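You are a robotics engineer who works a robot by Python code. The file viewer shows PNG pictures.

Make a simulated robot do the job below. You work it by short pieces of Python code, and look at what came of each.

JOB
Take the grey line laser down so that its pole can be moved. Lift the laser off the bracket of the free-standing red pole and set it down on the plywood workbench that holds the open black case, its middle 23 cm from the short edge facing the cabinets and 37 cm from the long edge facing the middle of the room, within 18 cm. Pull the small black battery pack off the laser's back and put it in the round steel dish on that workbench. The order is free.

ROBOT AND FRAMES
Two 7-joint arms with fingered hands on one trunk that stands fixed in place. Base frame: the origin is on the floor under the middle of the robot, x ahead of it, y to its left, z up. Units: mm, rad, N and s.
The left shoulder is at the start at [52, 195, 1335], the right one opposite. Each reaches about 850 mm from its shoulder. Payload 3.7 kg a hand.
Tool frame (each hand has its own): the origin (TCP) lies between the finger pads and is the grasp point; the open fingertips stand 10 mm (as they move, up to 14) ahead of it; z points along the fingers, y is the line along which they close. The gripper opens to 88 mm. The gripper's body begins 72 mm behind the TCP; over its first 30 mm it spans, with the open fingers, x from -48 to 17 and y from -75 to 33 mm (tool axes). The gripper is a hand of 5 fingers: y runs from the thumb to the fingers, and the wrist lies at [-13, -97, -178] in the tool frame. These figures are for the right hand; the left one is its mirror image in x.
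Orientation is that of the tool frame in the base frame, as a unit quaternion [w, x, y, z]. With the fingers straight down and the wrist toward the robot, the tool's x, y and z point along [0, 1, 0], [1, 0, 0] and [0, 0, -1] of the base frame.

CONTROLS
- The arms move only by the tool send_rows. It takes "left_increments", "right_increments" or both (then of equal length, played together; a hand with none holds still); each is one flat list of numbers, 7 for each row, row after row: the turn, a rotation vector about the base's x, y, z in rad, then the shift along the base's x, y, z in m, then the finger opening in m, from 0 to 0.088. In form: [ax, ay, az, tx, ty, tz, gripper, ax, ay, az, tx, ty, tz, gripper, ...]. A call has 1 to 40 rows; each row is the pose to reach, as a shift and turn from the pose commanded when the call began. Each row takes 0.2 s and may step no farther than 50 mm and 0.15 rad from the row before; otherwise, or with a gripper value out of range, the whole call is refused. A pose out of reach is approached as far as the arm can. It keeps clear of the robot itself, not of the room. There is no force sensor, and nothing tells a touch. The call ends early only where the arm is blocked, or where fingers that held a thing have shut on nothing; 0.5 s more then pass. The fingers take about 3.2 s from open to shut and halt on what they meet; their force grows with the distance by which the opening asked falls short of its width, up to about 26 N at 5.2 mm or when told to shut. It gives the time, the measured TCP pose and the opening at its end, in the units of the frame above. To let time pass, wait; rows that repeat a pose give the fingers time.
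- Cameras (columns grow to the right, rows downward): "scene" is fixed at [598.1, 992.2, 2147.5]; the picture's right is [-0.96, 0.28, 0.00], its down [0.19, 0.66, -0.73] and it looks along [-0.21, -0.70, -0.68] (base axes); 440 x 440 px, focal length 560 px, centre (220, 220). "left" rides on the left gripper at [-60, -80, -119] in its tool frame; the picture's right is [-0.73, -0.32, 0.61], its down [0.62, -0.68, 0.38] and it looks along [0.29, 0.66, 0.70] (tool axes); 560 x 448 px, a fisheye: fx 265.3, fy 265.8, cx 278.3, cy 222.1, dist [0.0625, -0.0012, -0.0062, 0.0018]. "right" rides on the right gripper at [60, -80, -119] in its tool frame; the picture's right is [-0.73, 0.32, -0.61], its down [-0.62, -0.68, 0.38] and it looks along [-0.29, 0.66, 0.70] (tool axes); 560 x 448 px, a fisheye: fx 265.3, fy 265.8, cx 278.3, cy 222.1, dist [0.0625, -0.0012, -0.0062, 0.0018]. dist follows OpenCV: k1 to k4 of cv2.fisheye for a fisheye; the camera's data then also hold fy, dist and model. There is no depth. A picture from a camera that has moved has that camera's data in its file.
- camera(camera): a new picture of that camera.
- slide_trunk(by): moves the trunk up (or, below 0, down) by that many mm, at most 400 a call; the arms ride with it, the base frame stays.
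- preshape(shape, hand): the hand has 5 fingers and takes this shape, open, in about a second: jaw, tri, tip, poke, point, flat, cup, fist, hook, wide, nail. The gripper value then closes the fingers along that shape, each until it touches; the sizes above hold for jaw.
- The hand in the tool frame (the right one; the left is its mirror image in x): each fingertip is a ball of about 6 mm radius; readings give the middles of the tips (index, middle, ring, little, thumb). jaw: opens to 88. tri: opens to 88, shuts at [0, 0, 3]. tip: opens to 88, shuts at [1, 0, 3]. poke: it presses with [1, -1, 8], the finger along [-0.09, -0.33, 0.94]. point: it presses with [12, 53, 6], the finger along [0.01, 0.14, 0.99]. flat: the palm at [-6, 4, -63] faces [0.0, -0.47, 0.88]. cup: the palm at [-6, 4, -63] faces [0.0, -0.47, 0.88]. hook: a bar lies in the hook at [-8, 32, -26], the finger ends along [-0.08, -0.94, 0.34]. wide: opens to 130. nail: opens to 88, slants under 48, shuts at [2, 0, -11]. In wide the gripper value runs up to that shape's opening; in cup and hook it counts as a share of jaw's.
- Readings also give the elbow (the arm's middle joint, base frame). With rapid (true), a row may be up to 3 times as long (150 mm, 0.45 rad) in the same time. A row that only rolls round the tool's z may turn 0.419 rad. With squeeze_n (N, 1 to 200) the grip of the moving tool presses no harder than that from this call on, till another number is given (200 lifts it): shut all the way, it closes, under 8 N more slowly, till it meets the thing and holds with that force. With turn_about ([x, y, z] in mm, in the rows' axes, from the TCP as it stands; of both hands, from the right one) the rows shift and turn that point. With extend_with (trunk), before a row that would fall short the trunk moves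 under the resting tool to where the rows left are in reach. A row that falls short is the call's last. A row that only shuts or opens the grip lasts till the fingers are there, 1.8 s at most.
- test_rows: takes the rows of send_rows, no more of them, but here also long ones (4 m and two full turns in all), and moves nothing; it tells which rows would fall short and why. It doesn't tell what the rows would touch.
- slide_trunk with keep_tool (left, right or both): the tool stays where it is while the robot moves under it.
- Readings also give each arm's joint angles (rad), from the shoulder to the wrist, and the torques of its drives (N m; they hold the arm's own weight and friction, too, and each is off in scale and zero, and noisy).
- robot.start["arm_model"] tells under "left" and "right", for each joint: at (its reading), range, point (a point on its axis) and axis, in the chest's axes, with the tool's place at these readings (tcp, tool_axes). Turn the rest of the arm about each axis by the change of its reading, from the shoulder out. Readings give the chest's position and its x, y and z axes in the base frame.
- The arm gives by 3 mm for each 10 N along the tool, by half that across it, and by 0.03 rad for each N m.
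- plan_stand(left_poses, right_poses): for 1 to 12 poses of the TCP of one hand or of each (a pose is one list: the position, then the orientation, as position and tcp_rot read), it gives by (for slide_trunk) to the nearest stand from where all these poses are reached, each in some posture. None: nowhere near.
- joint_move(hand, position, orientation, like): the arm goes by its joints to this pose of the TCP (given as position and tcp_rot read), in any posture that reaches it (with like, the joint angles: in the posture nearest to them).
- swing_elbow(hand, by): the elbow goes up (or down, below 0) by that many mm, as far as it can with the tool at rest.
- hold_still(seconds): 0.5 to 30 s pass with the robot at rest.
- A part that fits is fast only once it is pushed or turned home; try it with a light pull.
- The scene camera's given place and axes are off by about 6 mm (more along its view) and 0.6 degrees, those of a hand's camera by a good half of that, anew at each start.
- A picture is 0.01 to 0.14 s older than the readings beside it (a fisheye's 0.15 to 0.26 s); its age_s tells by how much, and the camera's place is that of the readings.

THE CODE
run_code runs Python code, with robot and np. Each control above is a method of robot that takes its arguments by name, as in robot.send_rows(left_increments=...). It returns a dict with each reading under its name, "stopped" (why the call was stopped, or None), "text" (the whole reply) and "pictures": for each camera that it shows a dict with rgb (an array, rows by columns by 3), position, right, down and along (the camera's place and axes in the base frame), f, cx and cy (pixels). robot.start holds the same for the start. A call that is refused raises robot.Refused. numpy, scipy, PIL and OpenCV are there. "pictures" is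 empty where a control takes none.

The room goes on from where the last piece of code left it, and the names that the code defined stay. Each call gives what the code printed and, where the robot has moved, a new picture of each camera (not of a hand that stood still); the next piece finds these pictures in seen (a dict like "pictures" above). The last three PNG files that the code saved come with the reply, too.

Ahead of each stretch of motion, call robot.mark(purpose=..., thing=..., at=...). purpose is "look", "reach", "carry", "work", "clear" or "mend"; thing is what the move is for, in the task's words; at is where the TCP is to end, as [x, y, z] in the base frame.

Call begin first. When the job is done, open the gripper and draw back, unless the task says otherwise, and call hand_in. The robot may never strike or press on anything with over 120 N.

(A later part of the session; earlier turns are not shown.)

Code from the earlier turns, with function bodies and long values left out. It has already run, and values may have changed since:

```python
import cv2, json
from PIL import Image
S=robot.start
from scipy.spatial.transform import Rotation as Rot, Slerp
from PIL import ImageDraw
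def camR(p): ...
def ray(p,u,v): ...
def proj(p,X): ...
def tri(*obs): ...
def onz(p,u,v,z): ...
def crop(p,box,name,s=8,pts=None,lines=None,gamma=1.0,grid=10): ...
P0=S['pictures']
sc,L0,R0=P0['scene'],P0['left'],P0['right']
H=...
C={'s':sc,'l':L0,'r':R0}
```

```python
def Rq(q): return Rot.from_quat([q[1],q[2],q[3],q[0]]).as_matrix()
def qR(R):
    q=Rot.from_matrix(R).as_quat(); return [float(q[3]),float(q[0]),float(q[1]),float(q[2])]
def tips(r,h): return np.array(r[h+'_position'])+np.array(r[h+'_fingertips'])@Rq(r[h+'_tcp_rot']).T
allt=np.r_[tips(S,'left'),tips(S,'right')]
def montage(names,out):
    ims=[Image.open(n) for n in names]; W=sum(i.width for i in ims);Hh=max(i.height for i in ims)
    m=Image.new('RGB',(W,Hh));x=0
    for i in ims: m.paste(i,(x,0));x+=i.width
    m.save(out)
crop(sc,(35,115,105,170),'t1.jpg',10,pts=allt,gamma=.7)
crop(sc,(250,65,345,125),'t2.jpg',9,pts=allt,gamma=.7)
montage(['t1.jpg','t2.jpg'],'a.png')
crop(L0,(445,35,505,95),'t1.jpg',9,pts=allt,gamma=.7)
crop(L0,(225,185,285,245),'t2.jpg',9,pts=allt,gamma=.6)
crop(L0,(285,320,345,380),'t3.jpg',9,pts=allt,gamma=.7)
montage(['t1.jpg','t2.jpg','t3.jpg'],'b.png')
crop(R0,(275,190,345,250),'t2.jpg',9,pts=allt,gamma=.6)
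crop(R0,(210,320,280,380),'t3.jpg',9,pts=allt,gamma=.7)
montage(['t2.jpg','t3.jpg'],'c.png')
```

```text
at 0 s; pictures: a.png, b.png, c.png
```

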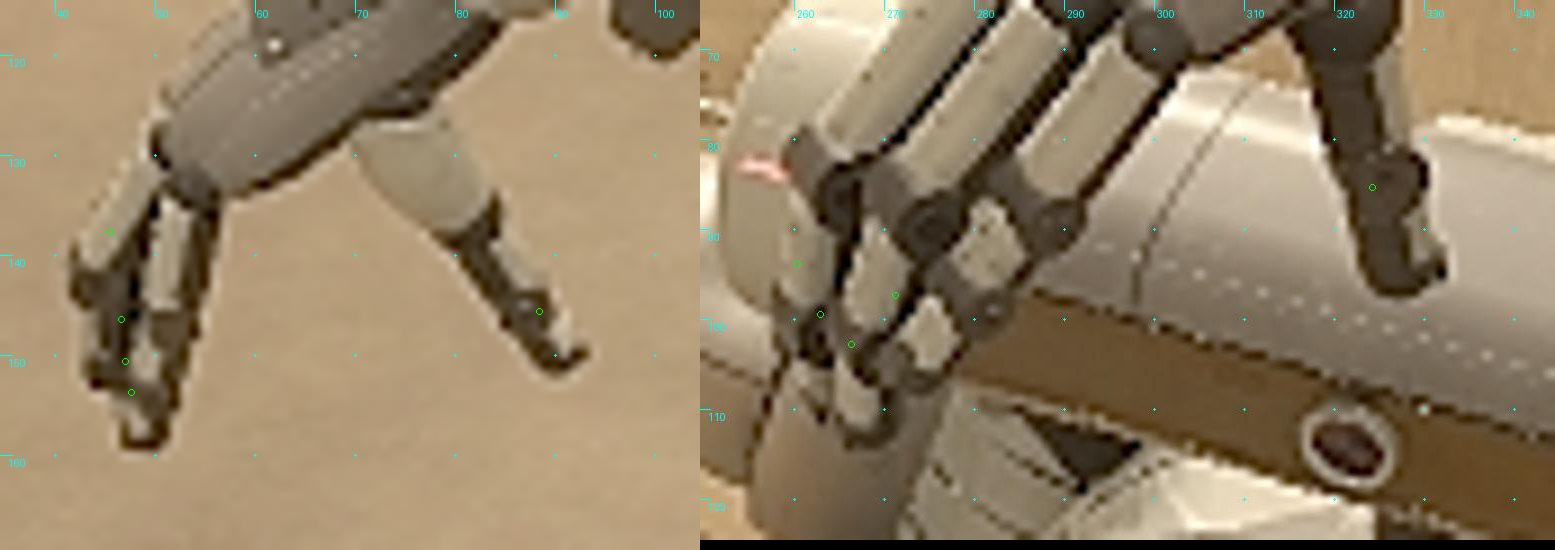

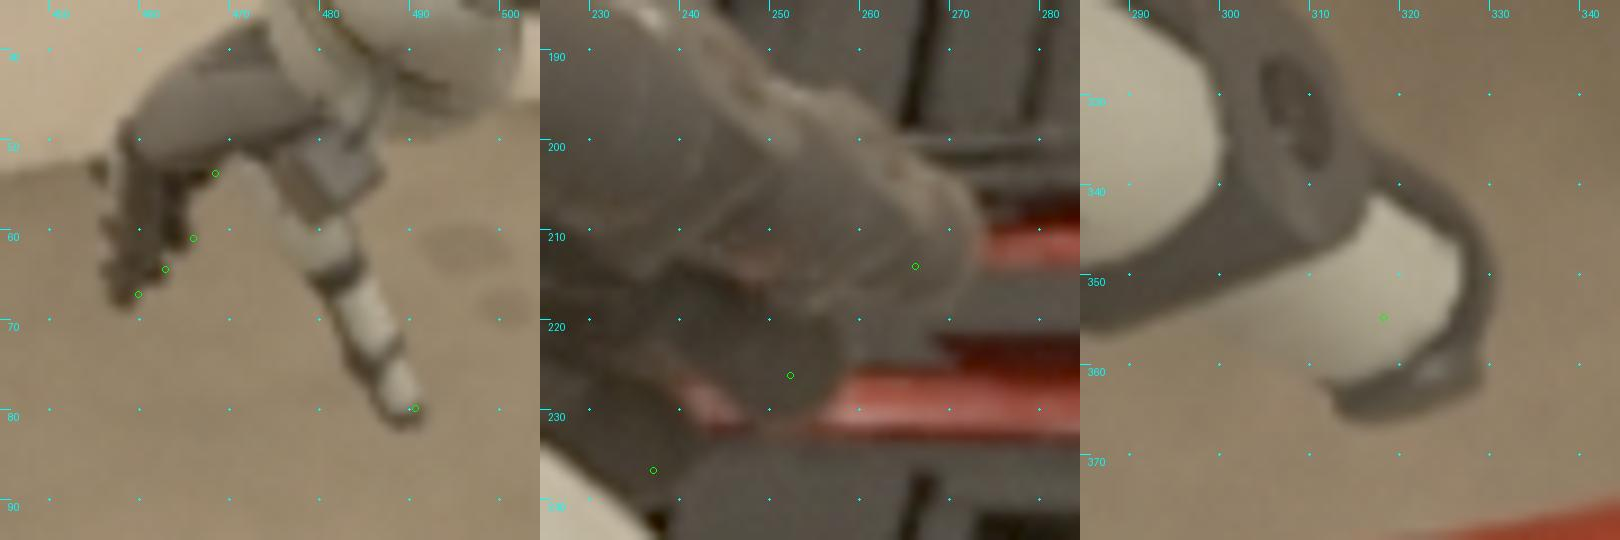

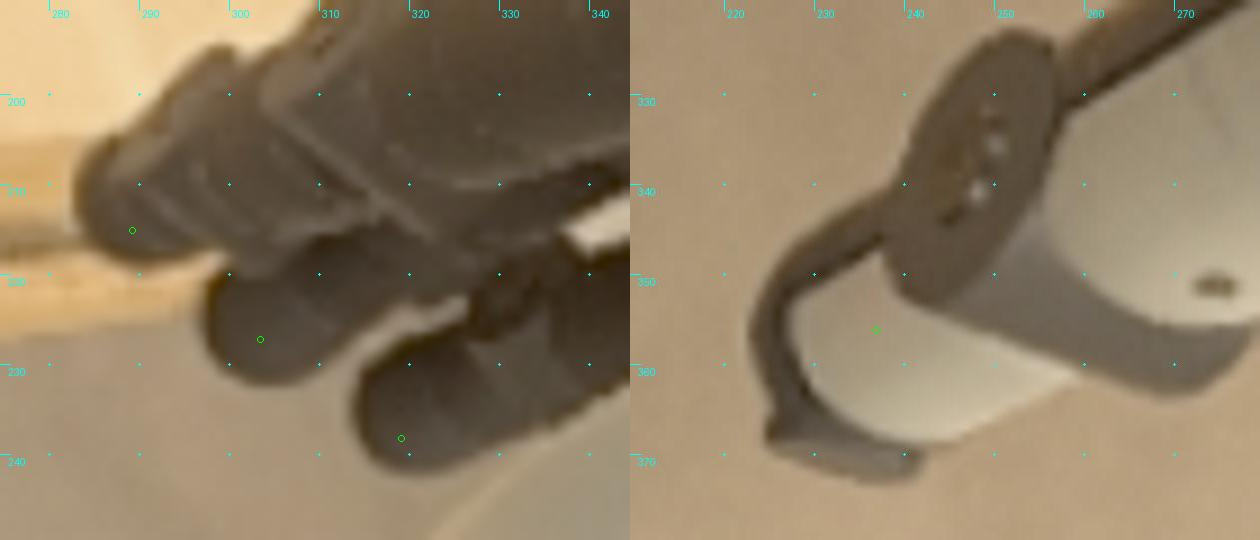

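```python
from scipy.optimize import least_squares
FR={'s':('scene',sc),'l':('left',L0),'r':('right',R0)}
CAL={k:np.zeros(6) for k in ['scene','left','right']}
def corr(p,name,cal=None):
    c=(cal or CAL)[name]; R=camR(p); R2=R@Rot.from_rotvec(c[3:]).as_matrix()
    q=dict(p); q['position']=np.array(p['position'])+R@c[:3]; q['right'],q['down'],q['along']=R2.T; return q
tl,tr=tips(S,'left'),tips(S,'right')
KN=[('s',tr[0],(48.8,156.8),.7),('s',tr[4],(89.8,149.3),.7),('s',tl[4],(326.6,93.5),1),('s',tl[2],(267.8,110.2),1),('s',tl[3],(273.5,104.3),1.5),
('l',tr[4],(489,80),.7),('l',tr[0],(458.5,67),.7),('l',tl[0],(266.2,212.3),1.2),('l',tl[1],(251.3,224),1.2),('l',tl[4],(317.5,352.5),2.5),
('r',tr[0],(290,211.5),1.2),('r',tr[1],(304.5,225),1.2),('r',tr[2],(321.3,234.8),1.2),('r',tr[4],(236.5,355),2.5)]
PT={k:v for k,v in H.items() if isinstance(k,str)}
for n,a,b in [('led',(302.2,317.3),(185.3,343.8)),('fH',(305,304.3),(193.5,346.3)),('fV',(292,328),(180,336.3)),('bV',(323,341.7),(173.2,358.7)),('bH',(335.3,317.3),(186,370)),('H',(320,316.3),(183.7,357.5)),('V',(313,328.7),(177.3,352))]:
    PT[n]=dict(s=a,l=b)
HO={k:v for k,v in H.items() if not isinstance(k,str)}
def holeX(g,k):
    a=g[3]; return np.array([g[0],g[1],g[2]])+g[4]*(k[1]*np.array([np.cos(a),np.sin(a),0])+k[0]*np.array([np.sin(a),-np.cos(a),0]))
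def BA():
    global CAL,G,X3
    names=list(PT)
    x0=np.r_[np.zeros(18),[625,309,955,.82,101.6],np.concatenate([tri(*[(FR[c][1],*uv) for c,uv in PT[n].items()])[0] for n in names])]
    def f(x):
        cal=dict(scene=x[:6],left=x[6:12],right=x[12:18]); cs={k:corr(v[1],v[0],cal) for k,v in FR.items()}
        r=[x[:3]/[4,4,7],x[3:6]/.007,x[6:9]/2.3,x[9:12]/.004,x[12:15]/2.3,x[15:18]/.004]
        for c,X,uv,s in KN: r.append((proj(cs[c],X)[0]-uv)/s)
        for k,v in HO.items():
            for c,uv in v.items(): r.append((proj(cs[c],holeX(x[18:23],k))[0]-uv)/.4)
        for i,n in enumerate(names):
            for c,uv in PT[n].items(): r.append((proj(cs[c],x[23+3*i:26+3*i])[0]-uv)/.6)
        return np.concatenate(r)
    o=least_squares(f,x0,x_scale='jac'); x=o.x
    CAL=dict(scene=x[:6],left=x[6:12],right=x[12:18]); G=x[18:23]
    cov=np.linalg.inv(o.jac.T@o.jac); sd=np.sqrt(np.diag(cov))
    X3={n:x[23+3*i:26+3*i] for i,n in enumerate(names)}
    print('rms',np.sqrt(np.mean(o.fun**2)),'max',abs(o.fun).max())
    for k in CAL: print(k,CAL[k].round(4))
    print('G',G.round(3),sd[18:23].round(2))
    for i,n in enumerate(names): print(n,X3[n].round(1),sd[23+3*i:26+3*i].round(1))
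np.set_printoptions(suppress=True,linewidth=160)
BA()
scc,L0c,R0c=corr(sc,'scene'),corr(L0,'left'),corr(R0,'right')
zb=G[2]
print('short edge',[onz(scc,*uv,zb) for uv in [(2.5,287.5),(80,322),(150,352.7)]])
print('long edge',[onz(scc,*uv,zb) for uv in [(176.5,408),(159,439)]],[onz(L0c,*uv,zb) for uv in [(305,267.8),(345,271.8),(385,275.3)]])
print('far corner',onz(L0c,419,47.3,zb),onz(L0c,179.5,137.3,zb))
print('pole foot',onz(L0c,399,366,20))
```

```text
rms 0.8154452684058432 max 2.25346764131217
scene [-1.0953 -6.7996  2.807   0.004  -0.0007 -0.0088]
left [-1.0781  0.8887 -0.9936 -0.0036  0.0085 -0.0012]
right [-1.5312  1.6014  2.0837 -0.0026  0.0055 -0.0079]
G [617.337 305.959 953.641   0.842 102.502] [1.62 1.32 2.5  0.   0.33]
dish [515.4 271.7 964. ] [1.8 2.1 4.4]
seam [ 891.4 -150.3  953. ] [2.3 1.8 3.4]
led [ 377.3  601.7 1587.4] [1.2 1.7 1.4]
fH [ 365.6  582.9 1586.5] [1.2 1.6 1.3]
fV [ 395.6  613.2 1587.2] [1.3 1.8 1.4]
bV [ 366.8  642.4 1587.4] [1.3 1.9 1.4]
bH [ 337.   612.6 1586.8] [1.2 1.8 1.4]
H [ 356.3  608.3 1590.2] [1.2 1.7 1.4]
V [ 371.9  623.3 1590.1] [1.2 1.8 1.4]
short edge [array([ 891.9, -151.3,  953.6]), array([696.9,  25.9, 953.6]), array([538. , 168.8, 953.6])]
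long edge [array([507.2, 332.9, 953.6]), array([560.7, 394.6, 953.6])] [array([745.2, 601.2, 953.6]), array([626. , 465.7, 953.6]), array([524. , 350. , 953.6])]
far corner [1339.2 -546.8  953.6] [2921.8 1229.3  953.6]
pole foot [278.8 678.6  20. ]
at 0 s; pictures: none, as the robot has not moved
```

```python
# model params
pn=['x','y','yaw','w','af','ab','an','ac','z0','zl','zt','zc','bw','bf','bb','bzt','bzb']
p0=dict(x=366.3,y=612.8,yaw=-.795,w=29,af=42,ab=-48,an=-26,ac=29,z0=1495,zl=1530,zt=1586,zc=1575,bw=24,bf=-27,bb=-47,bzt=1578,bzb=1532)
def LW(m,a,b,z):
    c,s=np.cos(m['yaw']),np.sin(m['yaw']); return np.array([m['x']+a*c-b*s,m['y']+a*s+b*c,z])
OB=[('s','ab',1,'w','z0',(331.5,404.3)),('s','af',1,'w','z0',(270.3,375.5)),('s','ab',1,'w','zl',(336.3,385)),('s','an',1,'w','zl',(318.5,376)),('s','an',1,'w','zt',(324,348.5)),('s','ac',1,'w','zt',(287,331)),('s','af',1,'w','zc',(277.5,328.5)),('s','ac',-1,'w','zt',(296,295.5)),('s','an',-1,'w','zt',(341,314.5)),
('s','bf',-1,'bw','bzt',(341.5,319.7)),('s','bb',-1,'bw','bzt',(357.2,326.5)),('s','bb',1,'bw','bzt',(343,355.5)),('s','bf',1,'bw','bzt',(327,348.5)),('s','bb',1,'bw','bzb',(338,380.5)),('s','bf',1,'bw','bzb',(321.5,373)),
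('l','af',-1,'w','z0',(246.7,343.5)),('l','ab',-1,'w','z0',(233.3,388)),('l','ab',-1,'w','zl',(214,387.3)),('l','an',-1,'w','zl',(217.5,375.3)),('l','an',-1,'w','zt',(189.5,375)),('l','ac',-1,'w','zt',(198,346)),('l','af',-1,'w','zc',(202,338.3)),('l','af',1,'w','zc',(182,325.7)),('l','bb',-1,'bw','bzt',(185.5,386.3)),('l','bb',1,'bw','bzt',(171.2,372.3))]
def fitL():
    cs={k:corr(v[1],v[0]) for k,v in FR.items()}
    def f(x):
        m=dict(zip(pn,x)); r=[proj(cs[c],LW(m,m[a],sg*m[b],m[z]))[0]-uv for c,a,sg,b,z,uv in OB]
        pc=np.mean([X3[k] for k in ['fH','fV','bV','bH']],0)
        r.append((x[:2]-pc[:2])*2)
        return np.concatenate(r)
    o=least_squares(f,[p0[k] for k in pn]); print(np.sqrt(np.mean(o.fun**2))); return dict(zip(pn,o.x))
M=fitL(); print({k:round(float(v),3) for k,v in M.items()})
fw=np.array([np.cos(M['yaw']),np.sin(M['yaw']),0]); sd_=np.array([-fw[1],fw[0],0]); O=np.array([M['x'],M['y'],0])
def onplane(p,u,v,P,n):
    o,d=ray(p,u,v); return o+d*np.dot(P-o,n)/np.dot(d,n)
def toL(X): return np.array([(X-O)@fw,(X-O)@sd_,X[2]]).round(1)
for uv in [(206,361.5),(202,365),(203.5,357.5),(210,357.5),(208.5,365.7)]: print('switch',toL(onplane(L0c,*uv,O-sd_*M['w'],sd_)))
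for uv in [(352,409.5),(333,402.5),(281,381)]: print('bracket',toL(onz(scc,*uv,M['z0'])))
print('bracket r',toL(onz(scc,359,390.5,M['z0'])))
# pole: intersect vertical planes
def pole2(*obs):
    A=[];b=[]
    for p,u,v,sg in obs:
        o,d=ray(p,u,v); n=np.array([-d[1],d[0]]);n/=np.linalg.norm(n);A.append([*n,sg]);b.append(n@o[:2])
    return np.linalg.lstsq(np.array(A),np.array(b),rcond=None)[0]
pl=pole2((scc,357,402,1),(scc,381,411,-1),(scc,393,290,1),(L0c,220,392.4,1),(L0c,220,408.4,-1),(L0c,170,394.3,1),(L0c,170,412.6,-1))
print('pole',pl,toL(np.r_[pl[:2],0]))
def boxlines(m):
    Ls=[]
    prof=[('ab','z0'),('af','z0'),('af','zc'),('ac','zt'),('an','zt'),('an','zl'),('ab','zl')]
    pb=[('bb','bzb'),('bf','bzb'),('bf','bzt'),('bb','bzt')]
    for pr,w in [(prof,'w'),(pb,'bw')]:
        for i,(a,z) in enumerate(pr):
            a2,z2=pr[(i+1)%len(pr)]
            for sg in (1,-1): Ls.append((LW(m,m[a],sg*m[w],m[z]),LW(m,m[a2],sg*m[w],m[z2])))
            Ls.append((LW(m,m[a],m[w],m[z]),LW(m,m[a],-m[w],m[z])))
    return Ls
crop(scc,(260,285,400,440),'t1.jpg',6,gamma=.65,lines=boxlines(M)); crop(L0c,(160,310,280,430),'t2.jpg',7,gamma=.65,lines=boxlines(M)); montage(['t1.jpg','t2.jpg'],'a.png')
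crop(scc,(310,312,365,392),'b.png',14,gamma=.5)
ul=np.array([np.cos(G[3]),np.sin(G[3]),0]);us=np.array([ul[1],-ul[0],0])
corner=ul*(np.array([696.9,25.9,0])@ul)+us*(np.array([560.7,394.6,0])@us); TGT=corner+230*ul+370*us
print(corner,TGT)
crop(L0c,(290,130,450,300),'c.png',6,pts=[TGT+[0,0,zb],corner+[0,0,zb]])
```

```text
1.1415335627480339
{'x': 366.045, 'y': 612.588, 'yaw': -0.777, 'w': 29.089, 'af': 37.248, 'ab': -50.114, 'an': -25.177, 'ac': 28.564, 'z0': 1478.686, 'zl': 1525.652, 'zt': 1585.999, 'zc': 1583.221, 'bw': 24.454, 'bf': -27.64, 'bb': -48.331, 'bzt': 1581.671, 'bzb': 1527.899}
switch [  -0.7  -29.1 1559.6]
switch [  -7.1  -29.1 1565.6]
switch [   6.   -29.1 1567. ]
switch [   6.7  -29.1 1553.8]
switch [  -7.9  -29.1 1551.9]
bracket [ -76.1   24.1 1478.7]
bracket [ -51.1   26.5 1478.7]
bracket [  21.4   30.2 1478.7]
bracket r [ -75.5   -6.7 1478.7]
pole [295.85050531 665.31700121  -2.30793095] [-87.  -11.6   0. ]
[437.97705468 257.25144721   0.        ] [867.13020854 182.23431226   0.        ]
at 0 s; pictures: a.png, b.png, c.png
```

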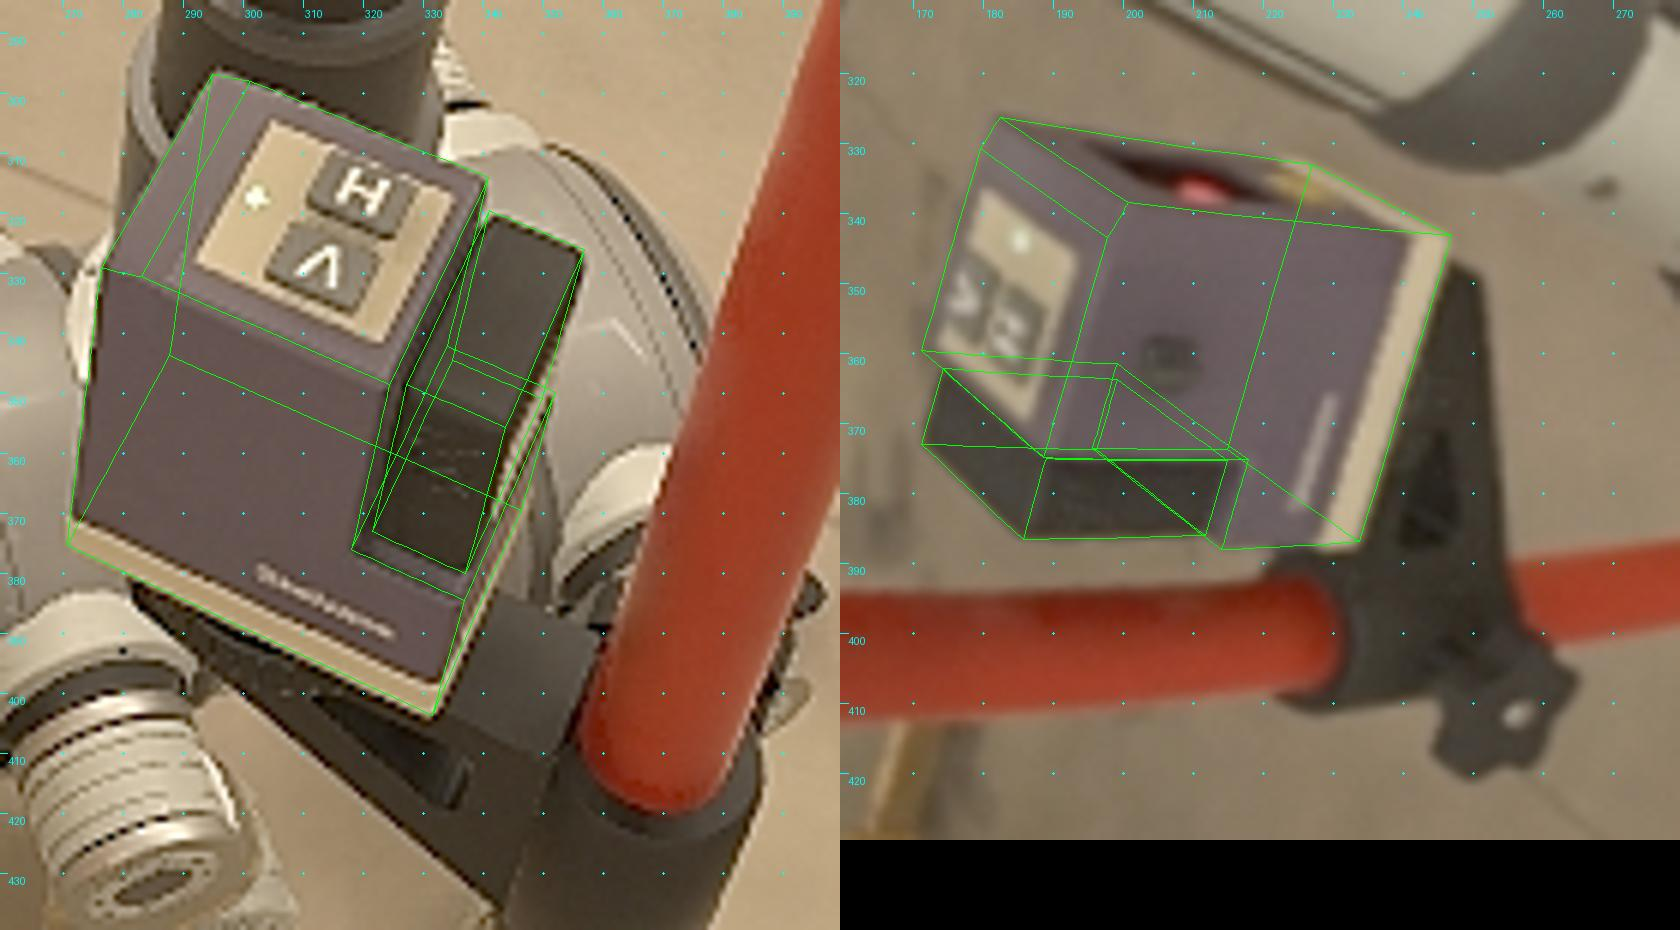

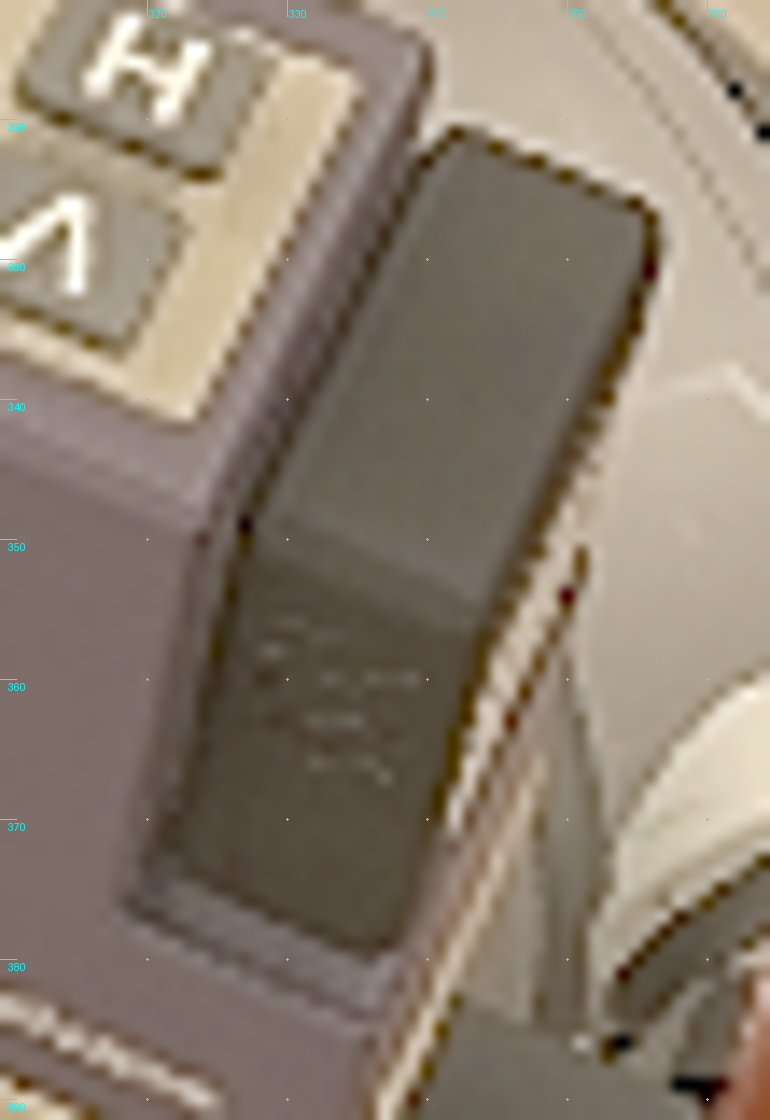

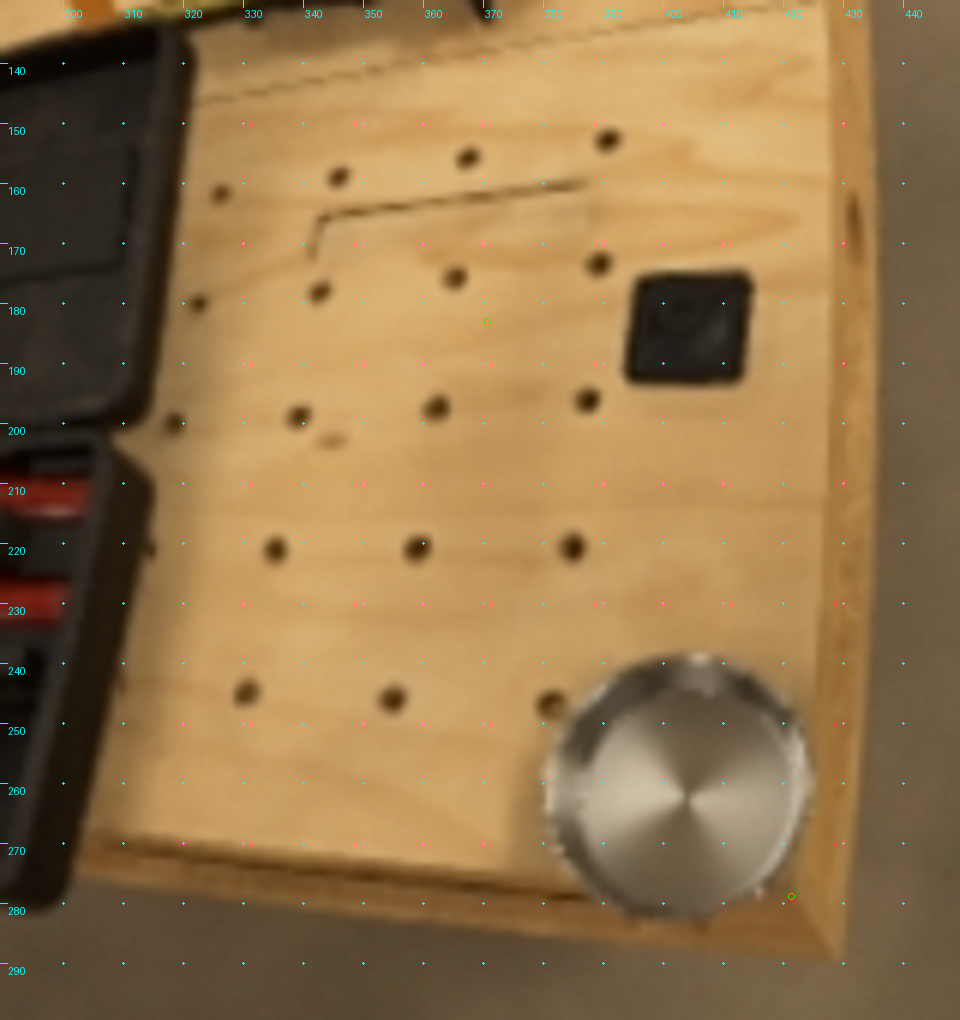

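```python
pl=pole2((scc,357,402,1),(scc,381,411,-1),(scc,393,290,1),(L0c,220,392.4,-1),(L0c,220,408.4,1),(L0c,170,394.3,-1),(L0c,170,412.6,1))
print('pole',pl,toL(np.r_[pl[:2],0]))
def rect(p,O_,e1,e2,r1,r2,name,s=4,gamma=.7,grid=20):
    a=np.arange(r1[0],r1[1],1/s);b=np.arange(r2[0],r2[1],1/s);A,B=np.meshgrid(a,b)
    X=O_+A.reshape(-1,1)*e1+B.reshape(-1,1)*e2; uv=proj(p,X).astype(np.float32)
    im=cv2.remap(p['rgb'],uv[:,0].reshape(A.shape),uv[:,1].reshape(A.shape),cv2.INTER_CUBIC)
    im=Image.fromarray((255*(im/255.)**gamma).astype(np.uint8)); d=ImageDraw.Draw(im)
    for x in range(int(np.ceil(r1[0]/grid))*grid,r1[1],grid):
        d.text(((x-r1[0])*s,2),str(x),fill='cyan')
        for y in range(int(np.ceil(r2[0]/grid))*grid,r2[1],grid):
            q=((x-r1[0])*s,(y-r2[0])*s); d.ellipse([q[0]-1.5,q[1]-1.5,q[0]+1.5,q[1]+1.5],fill='cyan'); d.text((2,q[1]),str(y),fill='cyan')
    im.save(name)
Rr=Rq(S['right_tcp_rot']);pr=np.array(S['right_position']);Rl=Rq(S['left_tcp_rot']);pl_=np.array(S['left_position'])
rect(scc,pr,Rr[:,1],Rr[:,2],(-140,80),(-220,30),'t1.jpg')
rect(R0c,pr,Rr[:,1],Rr[:,2],(-100,80),(-220,30),'t2.jpg')
montage(['t1.jpg','t2.jpg'],'a.png')
rect(scc,pl_,Rl[:,1],Rl[:,2],(-140,80),(-160,60),'t1.jpg')
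rect(L0c,pr,Rr[:,1],Rr[:,2],(-100,80),(-160,60),'t2.jpg')
montage(['t1.jpg','t2.jpg'],'b.png')
```

```text
pole [298.18804231 676.90555661  15.88678121] [-93.5  -1.7   0. ]
at 0 s; pictures: a.png, b.png
```

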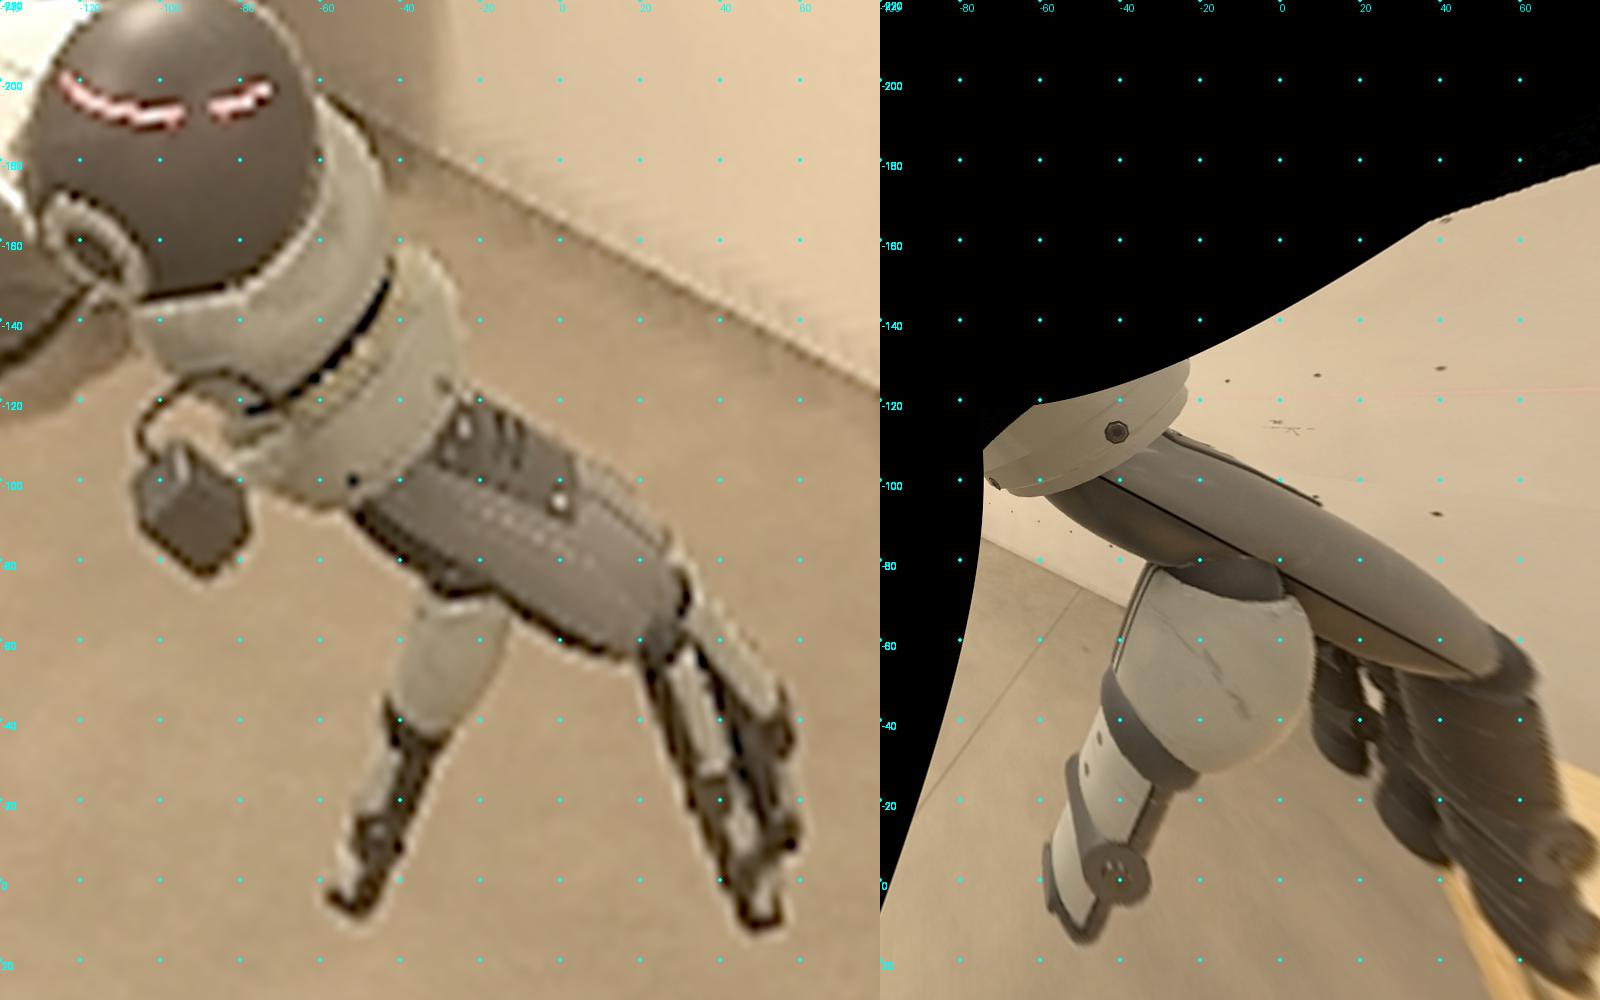

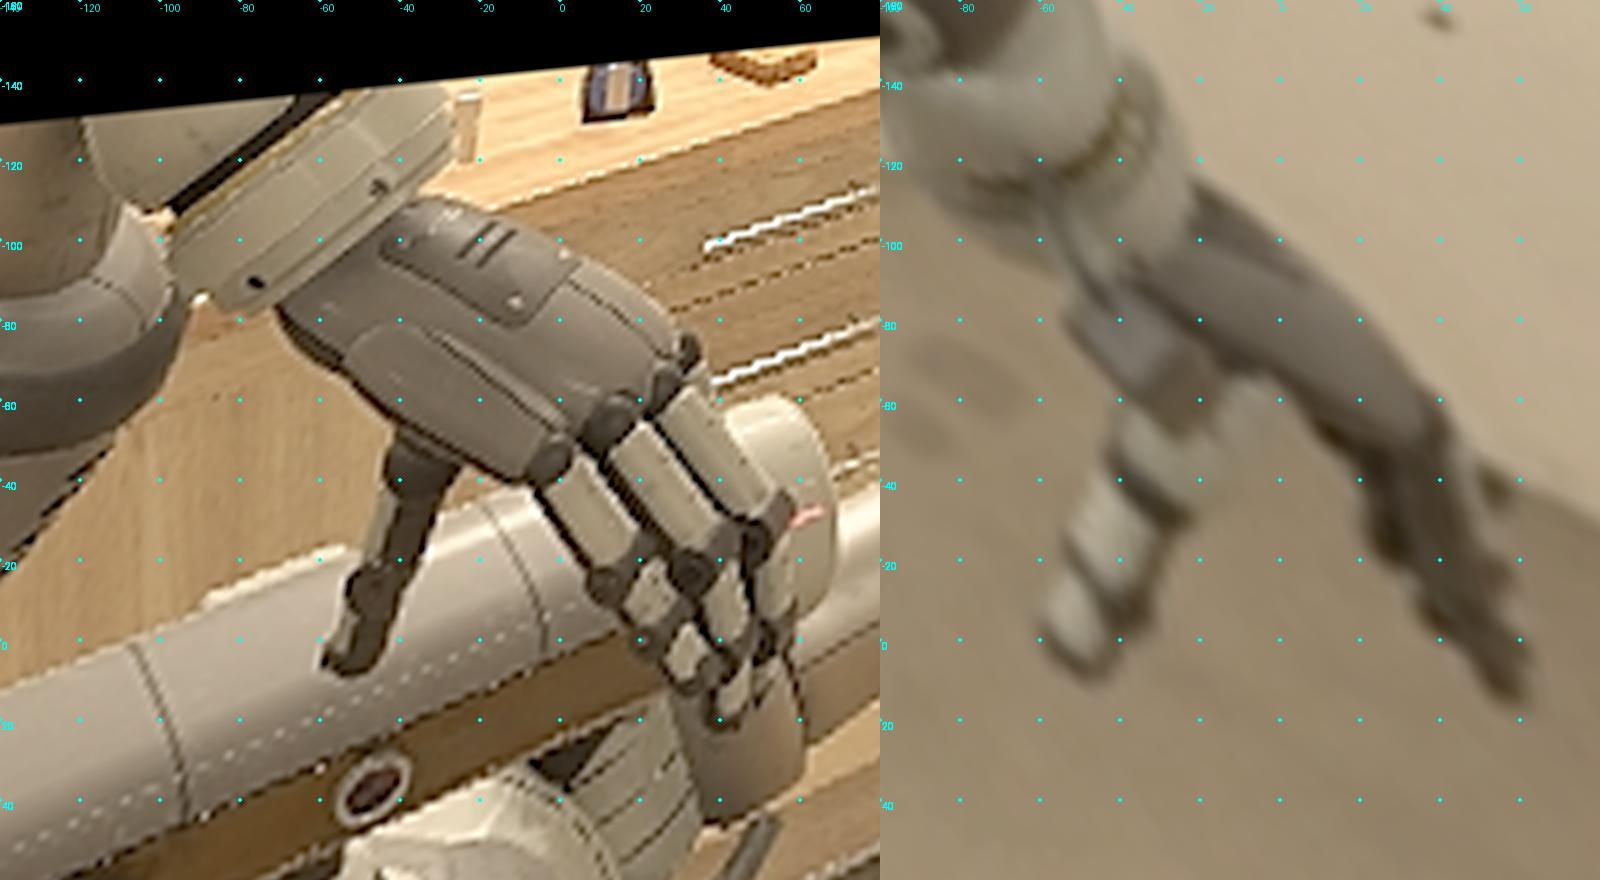

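```python
AM=S['arm_model']
def fk(h,q,chest=None,pts=False):
    m=AM[h]; R=np.eye(3);t=np.zeros(3);P=[];A=[]
    for i in range(7):
        a=np.array(m['axis'][i]);a=a/np.linalg.norm(a);p=np.array(m['point'][i])
        P.append(R@p+t);A.append(R@a)
        Ri=Rot.from_rotvec(a*(q[i]-m['at'][i])).as_matrix()
        t=R@(p-Ri@p)+t;R=R@Ri
    X=R@np.array(m['tcp'])+t;Rt=R@np.array(m['tool_axes']).T
    cp,cR=chest if chest is not None else CH0
    if pts: return cR@X+cp,cR@Rt,np.array(P)@cR.T+cp,np.array(A)@cR.T
    return cR@X+cp,cR@Rt
def chest(r): return np.array(r['chest position']),np.array(r['chest axes']).T
CH0=chest(S)
for h in ['left','right']:
    X,R,P,A=fk(h,S[h+'_joint angles'],pts=True);print(X,R.round(3),P.round(),sep='\n')
def ik(h,X,R,q0,ch=None,w=0.0):
    lo,hi=np.array(AM[h]['range']).T; q=np.clip(np.array(q0,float),lo+.01,hi-.01)
    for it in range(80):
        x,r,P,A=fk(h,q,ch,True)
        e=np.r_[(X-x)/300,Rot.from_matrix(R@r.T).as_rotvec()]
        if np.linalg.norm(e)<1e-3: break
        J=np.r_[np.cross(A,x-P).T/300,A.T]
        act=np.ones(7)
        for _ in range(3):
            Ja=J*act; dq=Ja.T@np.linalg.solve(Ja@Ja.T+1e-3*np.eye(6),e)
            b=((q<=lo+.011)&(dq<0))|((q>=hi-.011)&(dq>0))
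            if not b.any(): break
            act[b]=0
        dq*=min(1,.4/max(abs(dq).max(),1e-9)); q=np.clip(q+dq,lo+.01,hi-.01)
    return q,np.linalg.norm(e)
Rdown=np.array([[0,1,0],[1,0,0],[0,0,-1.]])
for x in [760,800,850,900,950,1000,1100]:
    try:
        r=robot.plan_stand(right_poses=[[x,-195,1040]+qR(Rdown)]); print(x,r['text'])
    except Exception as e: print(x,e)
```

```text
[ 289.37598109  318.14728923 1725.73567931]
[[ 0.002  1.     0.001]
 [ 1.    -0.002 -0.001]
 [-0.001  0.001 -1.   ]]
[[  52.  124. 1335.]
 [  52.  194. 1335.]
 [  48.  249. 1418.]
 [  59.  357. 1626.]
 [  94.  366. 1723.]
 [ 192.  331. 1903.]
 [ 225.  331. 1859.]]
[ 639.62514376 -196.16467616 1337.51088362]
[[-0.     1.     0.001]
 [ 1.     0.     0.   ]
 [ 0.     0.001 -1.   ]]
[[  52. -126. 1335.]
 [  52. -196. 1335.]
 [ 125. -261. 1356.]
 [ 313. -389. 1413.]
 [ 400. -346. 1449.]
 [ 543. -209. 1515.]
 [ 576. -209. 1471.]]
760 by: -200.0
800 by: -300.0
850 by: -300.0
900 by: -300.0
950 by: None
1000 by: None
1100 by: None
at 0 s; pictures: scene
```

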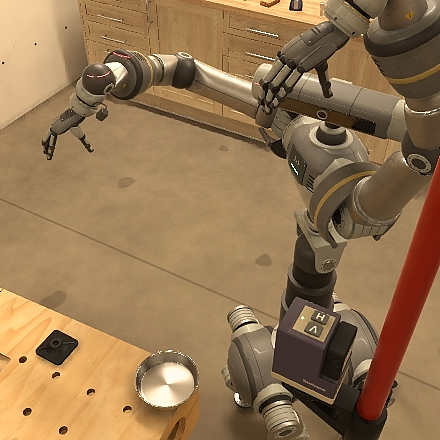

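```python
import time
CH0=(np.array([32,0,1334.]),CH0[1])
t=time.time()
def ps(**k):
    r=robot.plan_stand(**k); return r['by']
for z in [700,900,1040,1200]:
    print(z,[(x,ps(right_poses=[[x,-195,z]+qR(Rdown)])) for x in range(740,1060,30)],time.time()-t)
```

```text
700 [(740, -300.0), (770, -300.0), (800, -300.0), (830, -300.0), (860, -300.0), (890, -300.0), (920, -300.0), (950, None), (980, None), (1010, None), (1040, None)] 1.2120978832244873
900 [(740, -200.0), (770, -200.0), (800, -300.0), (830, -300.0), (860, -300.0), (890, -300.0), (920, -300.0), (950, -300.0), (980, None), (1010, None), (1040, None)] 2.5358152389526367
1040 [(740, -200.0), (770, -200.0), (800, -300.0), (830, -300.0), (860, -300.0), (890, -300.0), (920, -300.0), (950, None), (980, None), (1010, None), (1040, None)] 3.7894742488861084
1200 [(740, -200.0), (770, -200.0), (800, -300.0), (830, -300.0), (860, None), (890, None), (920, None), (950, None), (980, None), (1010, None), (1040, None)] 4.9891438484191895
at 0 s; pictures: scene
```

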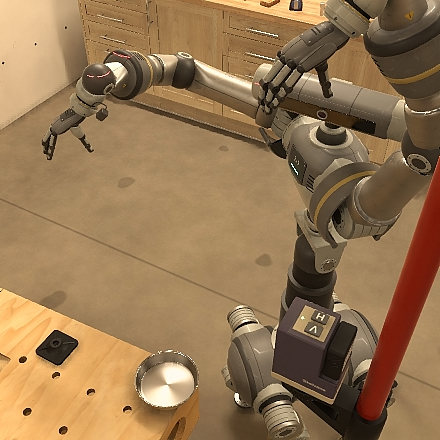

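```python
for i,x in enumerate([36,23,9]):
    rect(scc,pl_+x*Rl[:,0],Rl[:,1],Rl[:,2],(-10,75),(-95,20),f't{i}.jpg',s=6,grid=10)
montage(['t0.jpg','t1.jpg','t2.jpg'],'a.png')
UP=np.array([0,0,1.])
def Rz(a): return Rot.from_euler('z',a,degrees=True).as_matrix()
def RL(phi,g=0):  # left tool in laser frame (fw,sd,up)
    p=np.radians(phi); z=np.array([-np.sin(p),0,-np.cos(p)]);y=np.array([0,1.,0]); return np.c_[np.cross(y,z),y,z]@Rot.from_euler('x',g,degrees=True).as_matrix()
def RR(beta):
    p=np.radians(beta); z=np.array([np.sin(p),0,-np.cos(p)]);y=np.array([0,-1.,0]); return np.c_[np.cross(y,z),y,z]
rng=np.random.default_rng(0)
def sols(h,X,R,ch=None,n=40,k=4):
    lo,hi=np.array(AM[h]['range']).T; out=[]
    for _ in range(n):
        q,e=ik(h,X,R,rng.uniform(lo,hi),ch)
        if e<2e-3:
            out.append((round(float(np.minimum(q-lo,hi-q).min()),2),q.round(2),fk(h,q,ch,True)[2][3].round()))
    out.sort(key=lambda o:-o[0]); return out[:k]
yaw0=np.degrees(M['yaw'])
Xg=LW(M,19,0,1530);Rg=Rz(yaw0)@RL(68)
print('start',S['left_joint angles'])
for s in sols('left',Xg,Rg,k=20): print(s)
chz=lambda dz:(CH0[0]+[0,0,dz],CH0[1])
print('place')
for s in sols('left',np.array([810,180,1005.]),Rz(-150)@RL(68),chz(-150),k=12): print(s)
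```

```text
start [0.047, 2.56, 0.873, 0.908, 2.224, -1.988, 0.183]
(0.52, array([ 1.56,  0.12,  0.56,  1.47, -1.58, -1.32, -1.22]), array([ 381.,  252., 1352.]))
(0.47, array([1.6 , 0.07, 0.64, 1.47, 1.49, 1.24, 1.93]), array([ 382.,  234., 1364.]))
(0.42, array([1.45, 0.35, 0.28, 1.47, 1.84, 1.59, 1.96]), array([ 362.,  318., 1323.]))
(0.31, array([ 1.42,  0.46,  0.16,  1.47, -1.17, -1.7 , -1.15]), array([ 349.,  347., 1318.]))
(0.18, array([ 1.99, -0.22,  1.26,  1.47, -2.36, -0.77, -0.96]), array([ 352.,  150., 1474.]))
(0.18, array([ 1.98, -0.22,  1.25,  1.47, -2.34, -0.77, -0.97]), array([ 353.,  151., 1472.]))
(0.16, array([ 2.34, -0.25,  1.74,  1.47, -0.01,  0.63,  2.71]), array([ 295.,  143., 1557.]))
(0.12, array([ 2.49, -0.2 ,  1.96,  1.47,  2.74, -0.66, -0.15]), array([ 264.,  156., 1589.]))
(0.06, array([ 2.73, -0.04,  2.34,  1.47, -0.99,  0.86, -2.94]), array([ 205.,  203., 1631.]))
(0.04, array([-0.13,  2.53,  0.01,  1.47,  1.27, -1.62,  0.31]), array([ 119.,  386., 1600.]))
(0.04, array([-0.13,  2.53,  0.01,  1.47,  1.27, -1.62,  0.31]), array([ 119.,  386., 1600.]))
(0.03, array([-0.29,  2.16,  0.6 ,  1.47,  0.78, -1.97,  0.09]), array([ 135.,  463., 1516.]))
(0.03, array([-0.3 ,  2.15,  0.61,  1.47,  0.77, -1.98,  0.08]), array([ 135.,  464., 1514.]))
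(0.03, array([ 2.45, -0.21,  1.91,  1.47,  2.83, -0.65, -0.22]), array([ 272.,  152., 1582.]))
(0.02, array([-0.32,  2.14,  0.65,  1.47,  0.74, -1.99,  0.07]), array([ 137.,  466., 1510.]))
(0.02, array([ 1.44,  0.79, -0.24,  1.47,  2.39,  1.99,  2.21]), array([ 293.,  426., 1330.]))
(0.02, array([ 1.44,  0.79, -0.24,  1.47, -0.75, -1.99, -0.94]), array([ 294.,  426., 1330.]))
(0.01, array([ 2.69, -0.08,  2.27,  1.47, -0.89,  0.81, -2.99]), array([ 216.,  192., 1625.]))
(0.01, array([-0.13,  2.55, -0.02,  1.47, -1.84,  1.59, -2.83]), array([ 119.,  380., 1604.]))
(0.01, array([ 2.49, -0.2 ,  1.96,  1.47, -0.4 ,  0.66,  2.99]), array([ 264.,  156., 1589.]))
place
(0.9, array([ 1.43,  0.5 , -1.63,  1.08,  0.3 , -0.44, -0.  ]), array([ 355.,  328., 1138.]))
(0.84, array([ 1.16,  0.44, -1.05,  1.08,  0.36, -0.53, -0.57]), array([ 343.,  313., 1069.]))
(0.83, array([ 1.14,  0.43, -1.02,  1.08,  0.36, -0.54, -0.6 ]), array([ 342.,  311., 1065.]))
(0.81, array([ 1.11,  0.41, -0.94,  1.08,  0.35, -0.55, -0.67]), array([ 340.,  306., 1057.]))
(0.63, array([ 0.94,  0.22, -0.45,  1.08,  0.3 , -0.64, -1.12]), array([ 332.,  256., 1011.]))
(0.45, array([ 1.67,  0.43, -2.12,  1.08,  0.14, -0.39,  0.57]), array([ 365.,  311., 1195.]))
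(0.24, array([ 0.9 , -0.16,  0.25,  1.08,  0.13, -0.73, -1.77]), array([ 328.,  149., 1001.]))
(0.22, array([ 1.76,  0.37, -2.35,  1.08,  0.03, -0.38,  0.88]), array([ 369.,  294., 1220.]))
(0.1, array([ 0.96, -0.3 ,  0.53,  1.08,  0.05, -0.75, -2.01]), array([ 330.,  111., 1018.]))
(0.07, array([ 1.81,  0.31, -2.49,  1.08, -0.04, -0.38,  1.1 ]), array([ 371.,  280., 1234.]))
(0.07, array([ 1.22,  0.47, -1.2 ,  1.08, -2.79,  0.51,  2.71]), array([ 346.,  320., 1086.]))
(0.06, array([ 1.32,  0.49, -1.39,  1.08, -2.81,  0.47,  2.9 ]), array([ 350.,  326., 1109.]))
at 0 s; pictures: a.png
```

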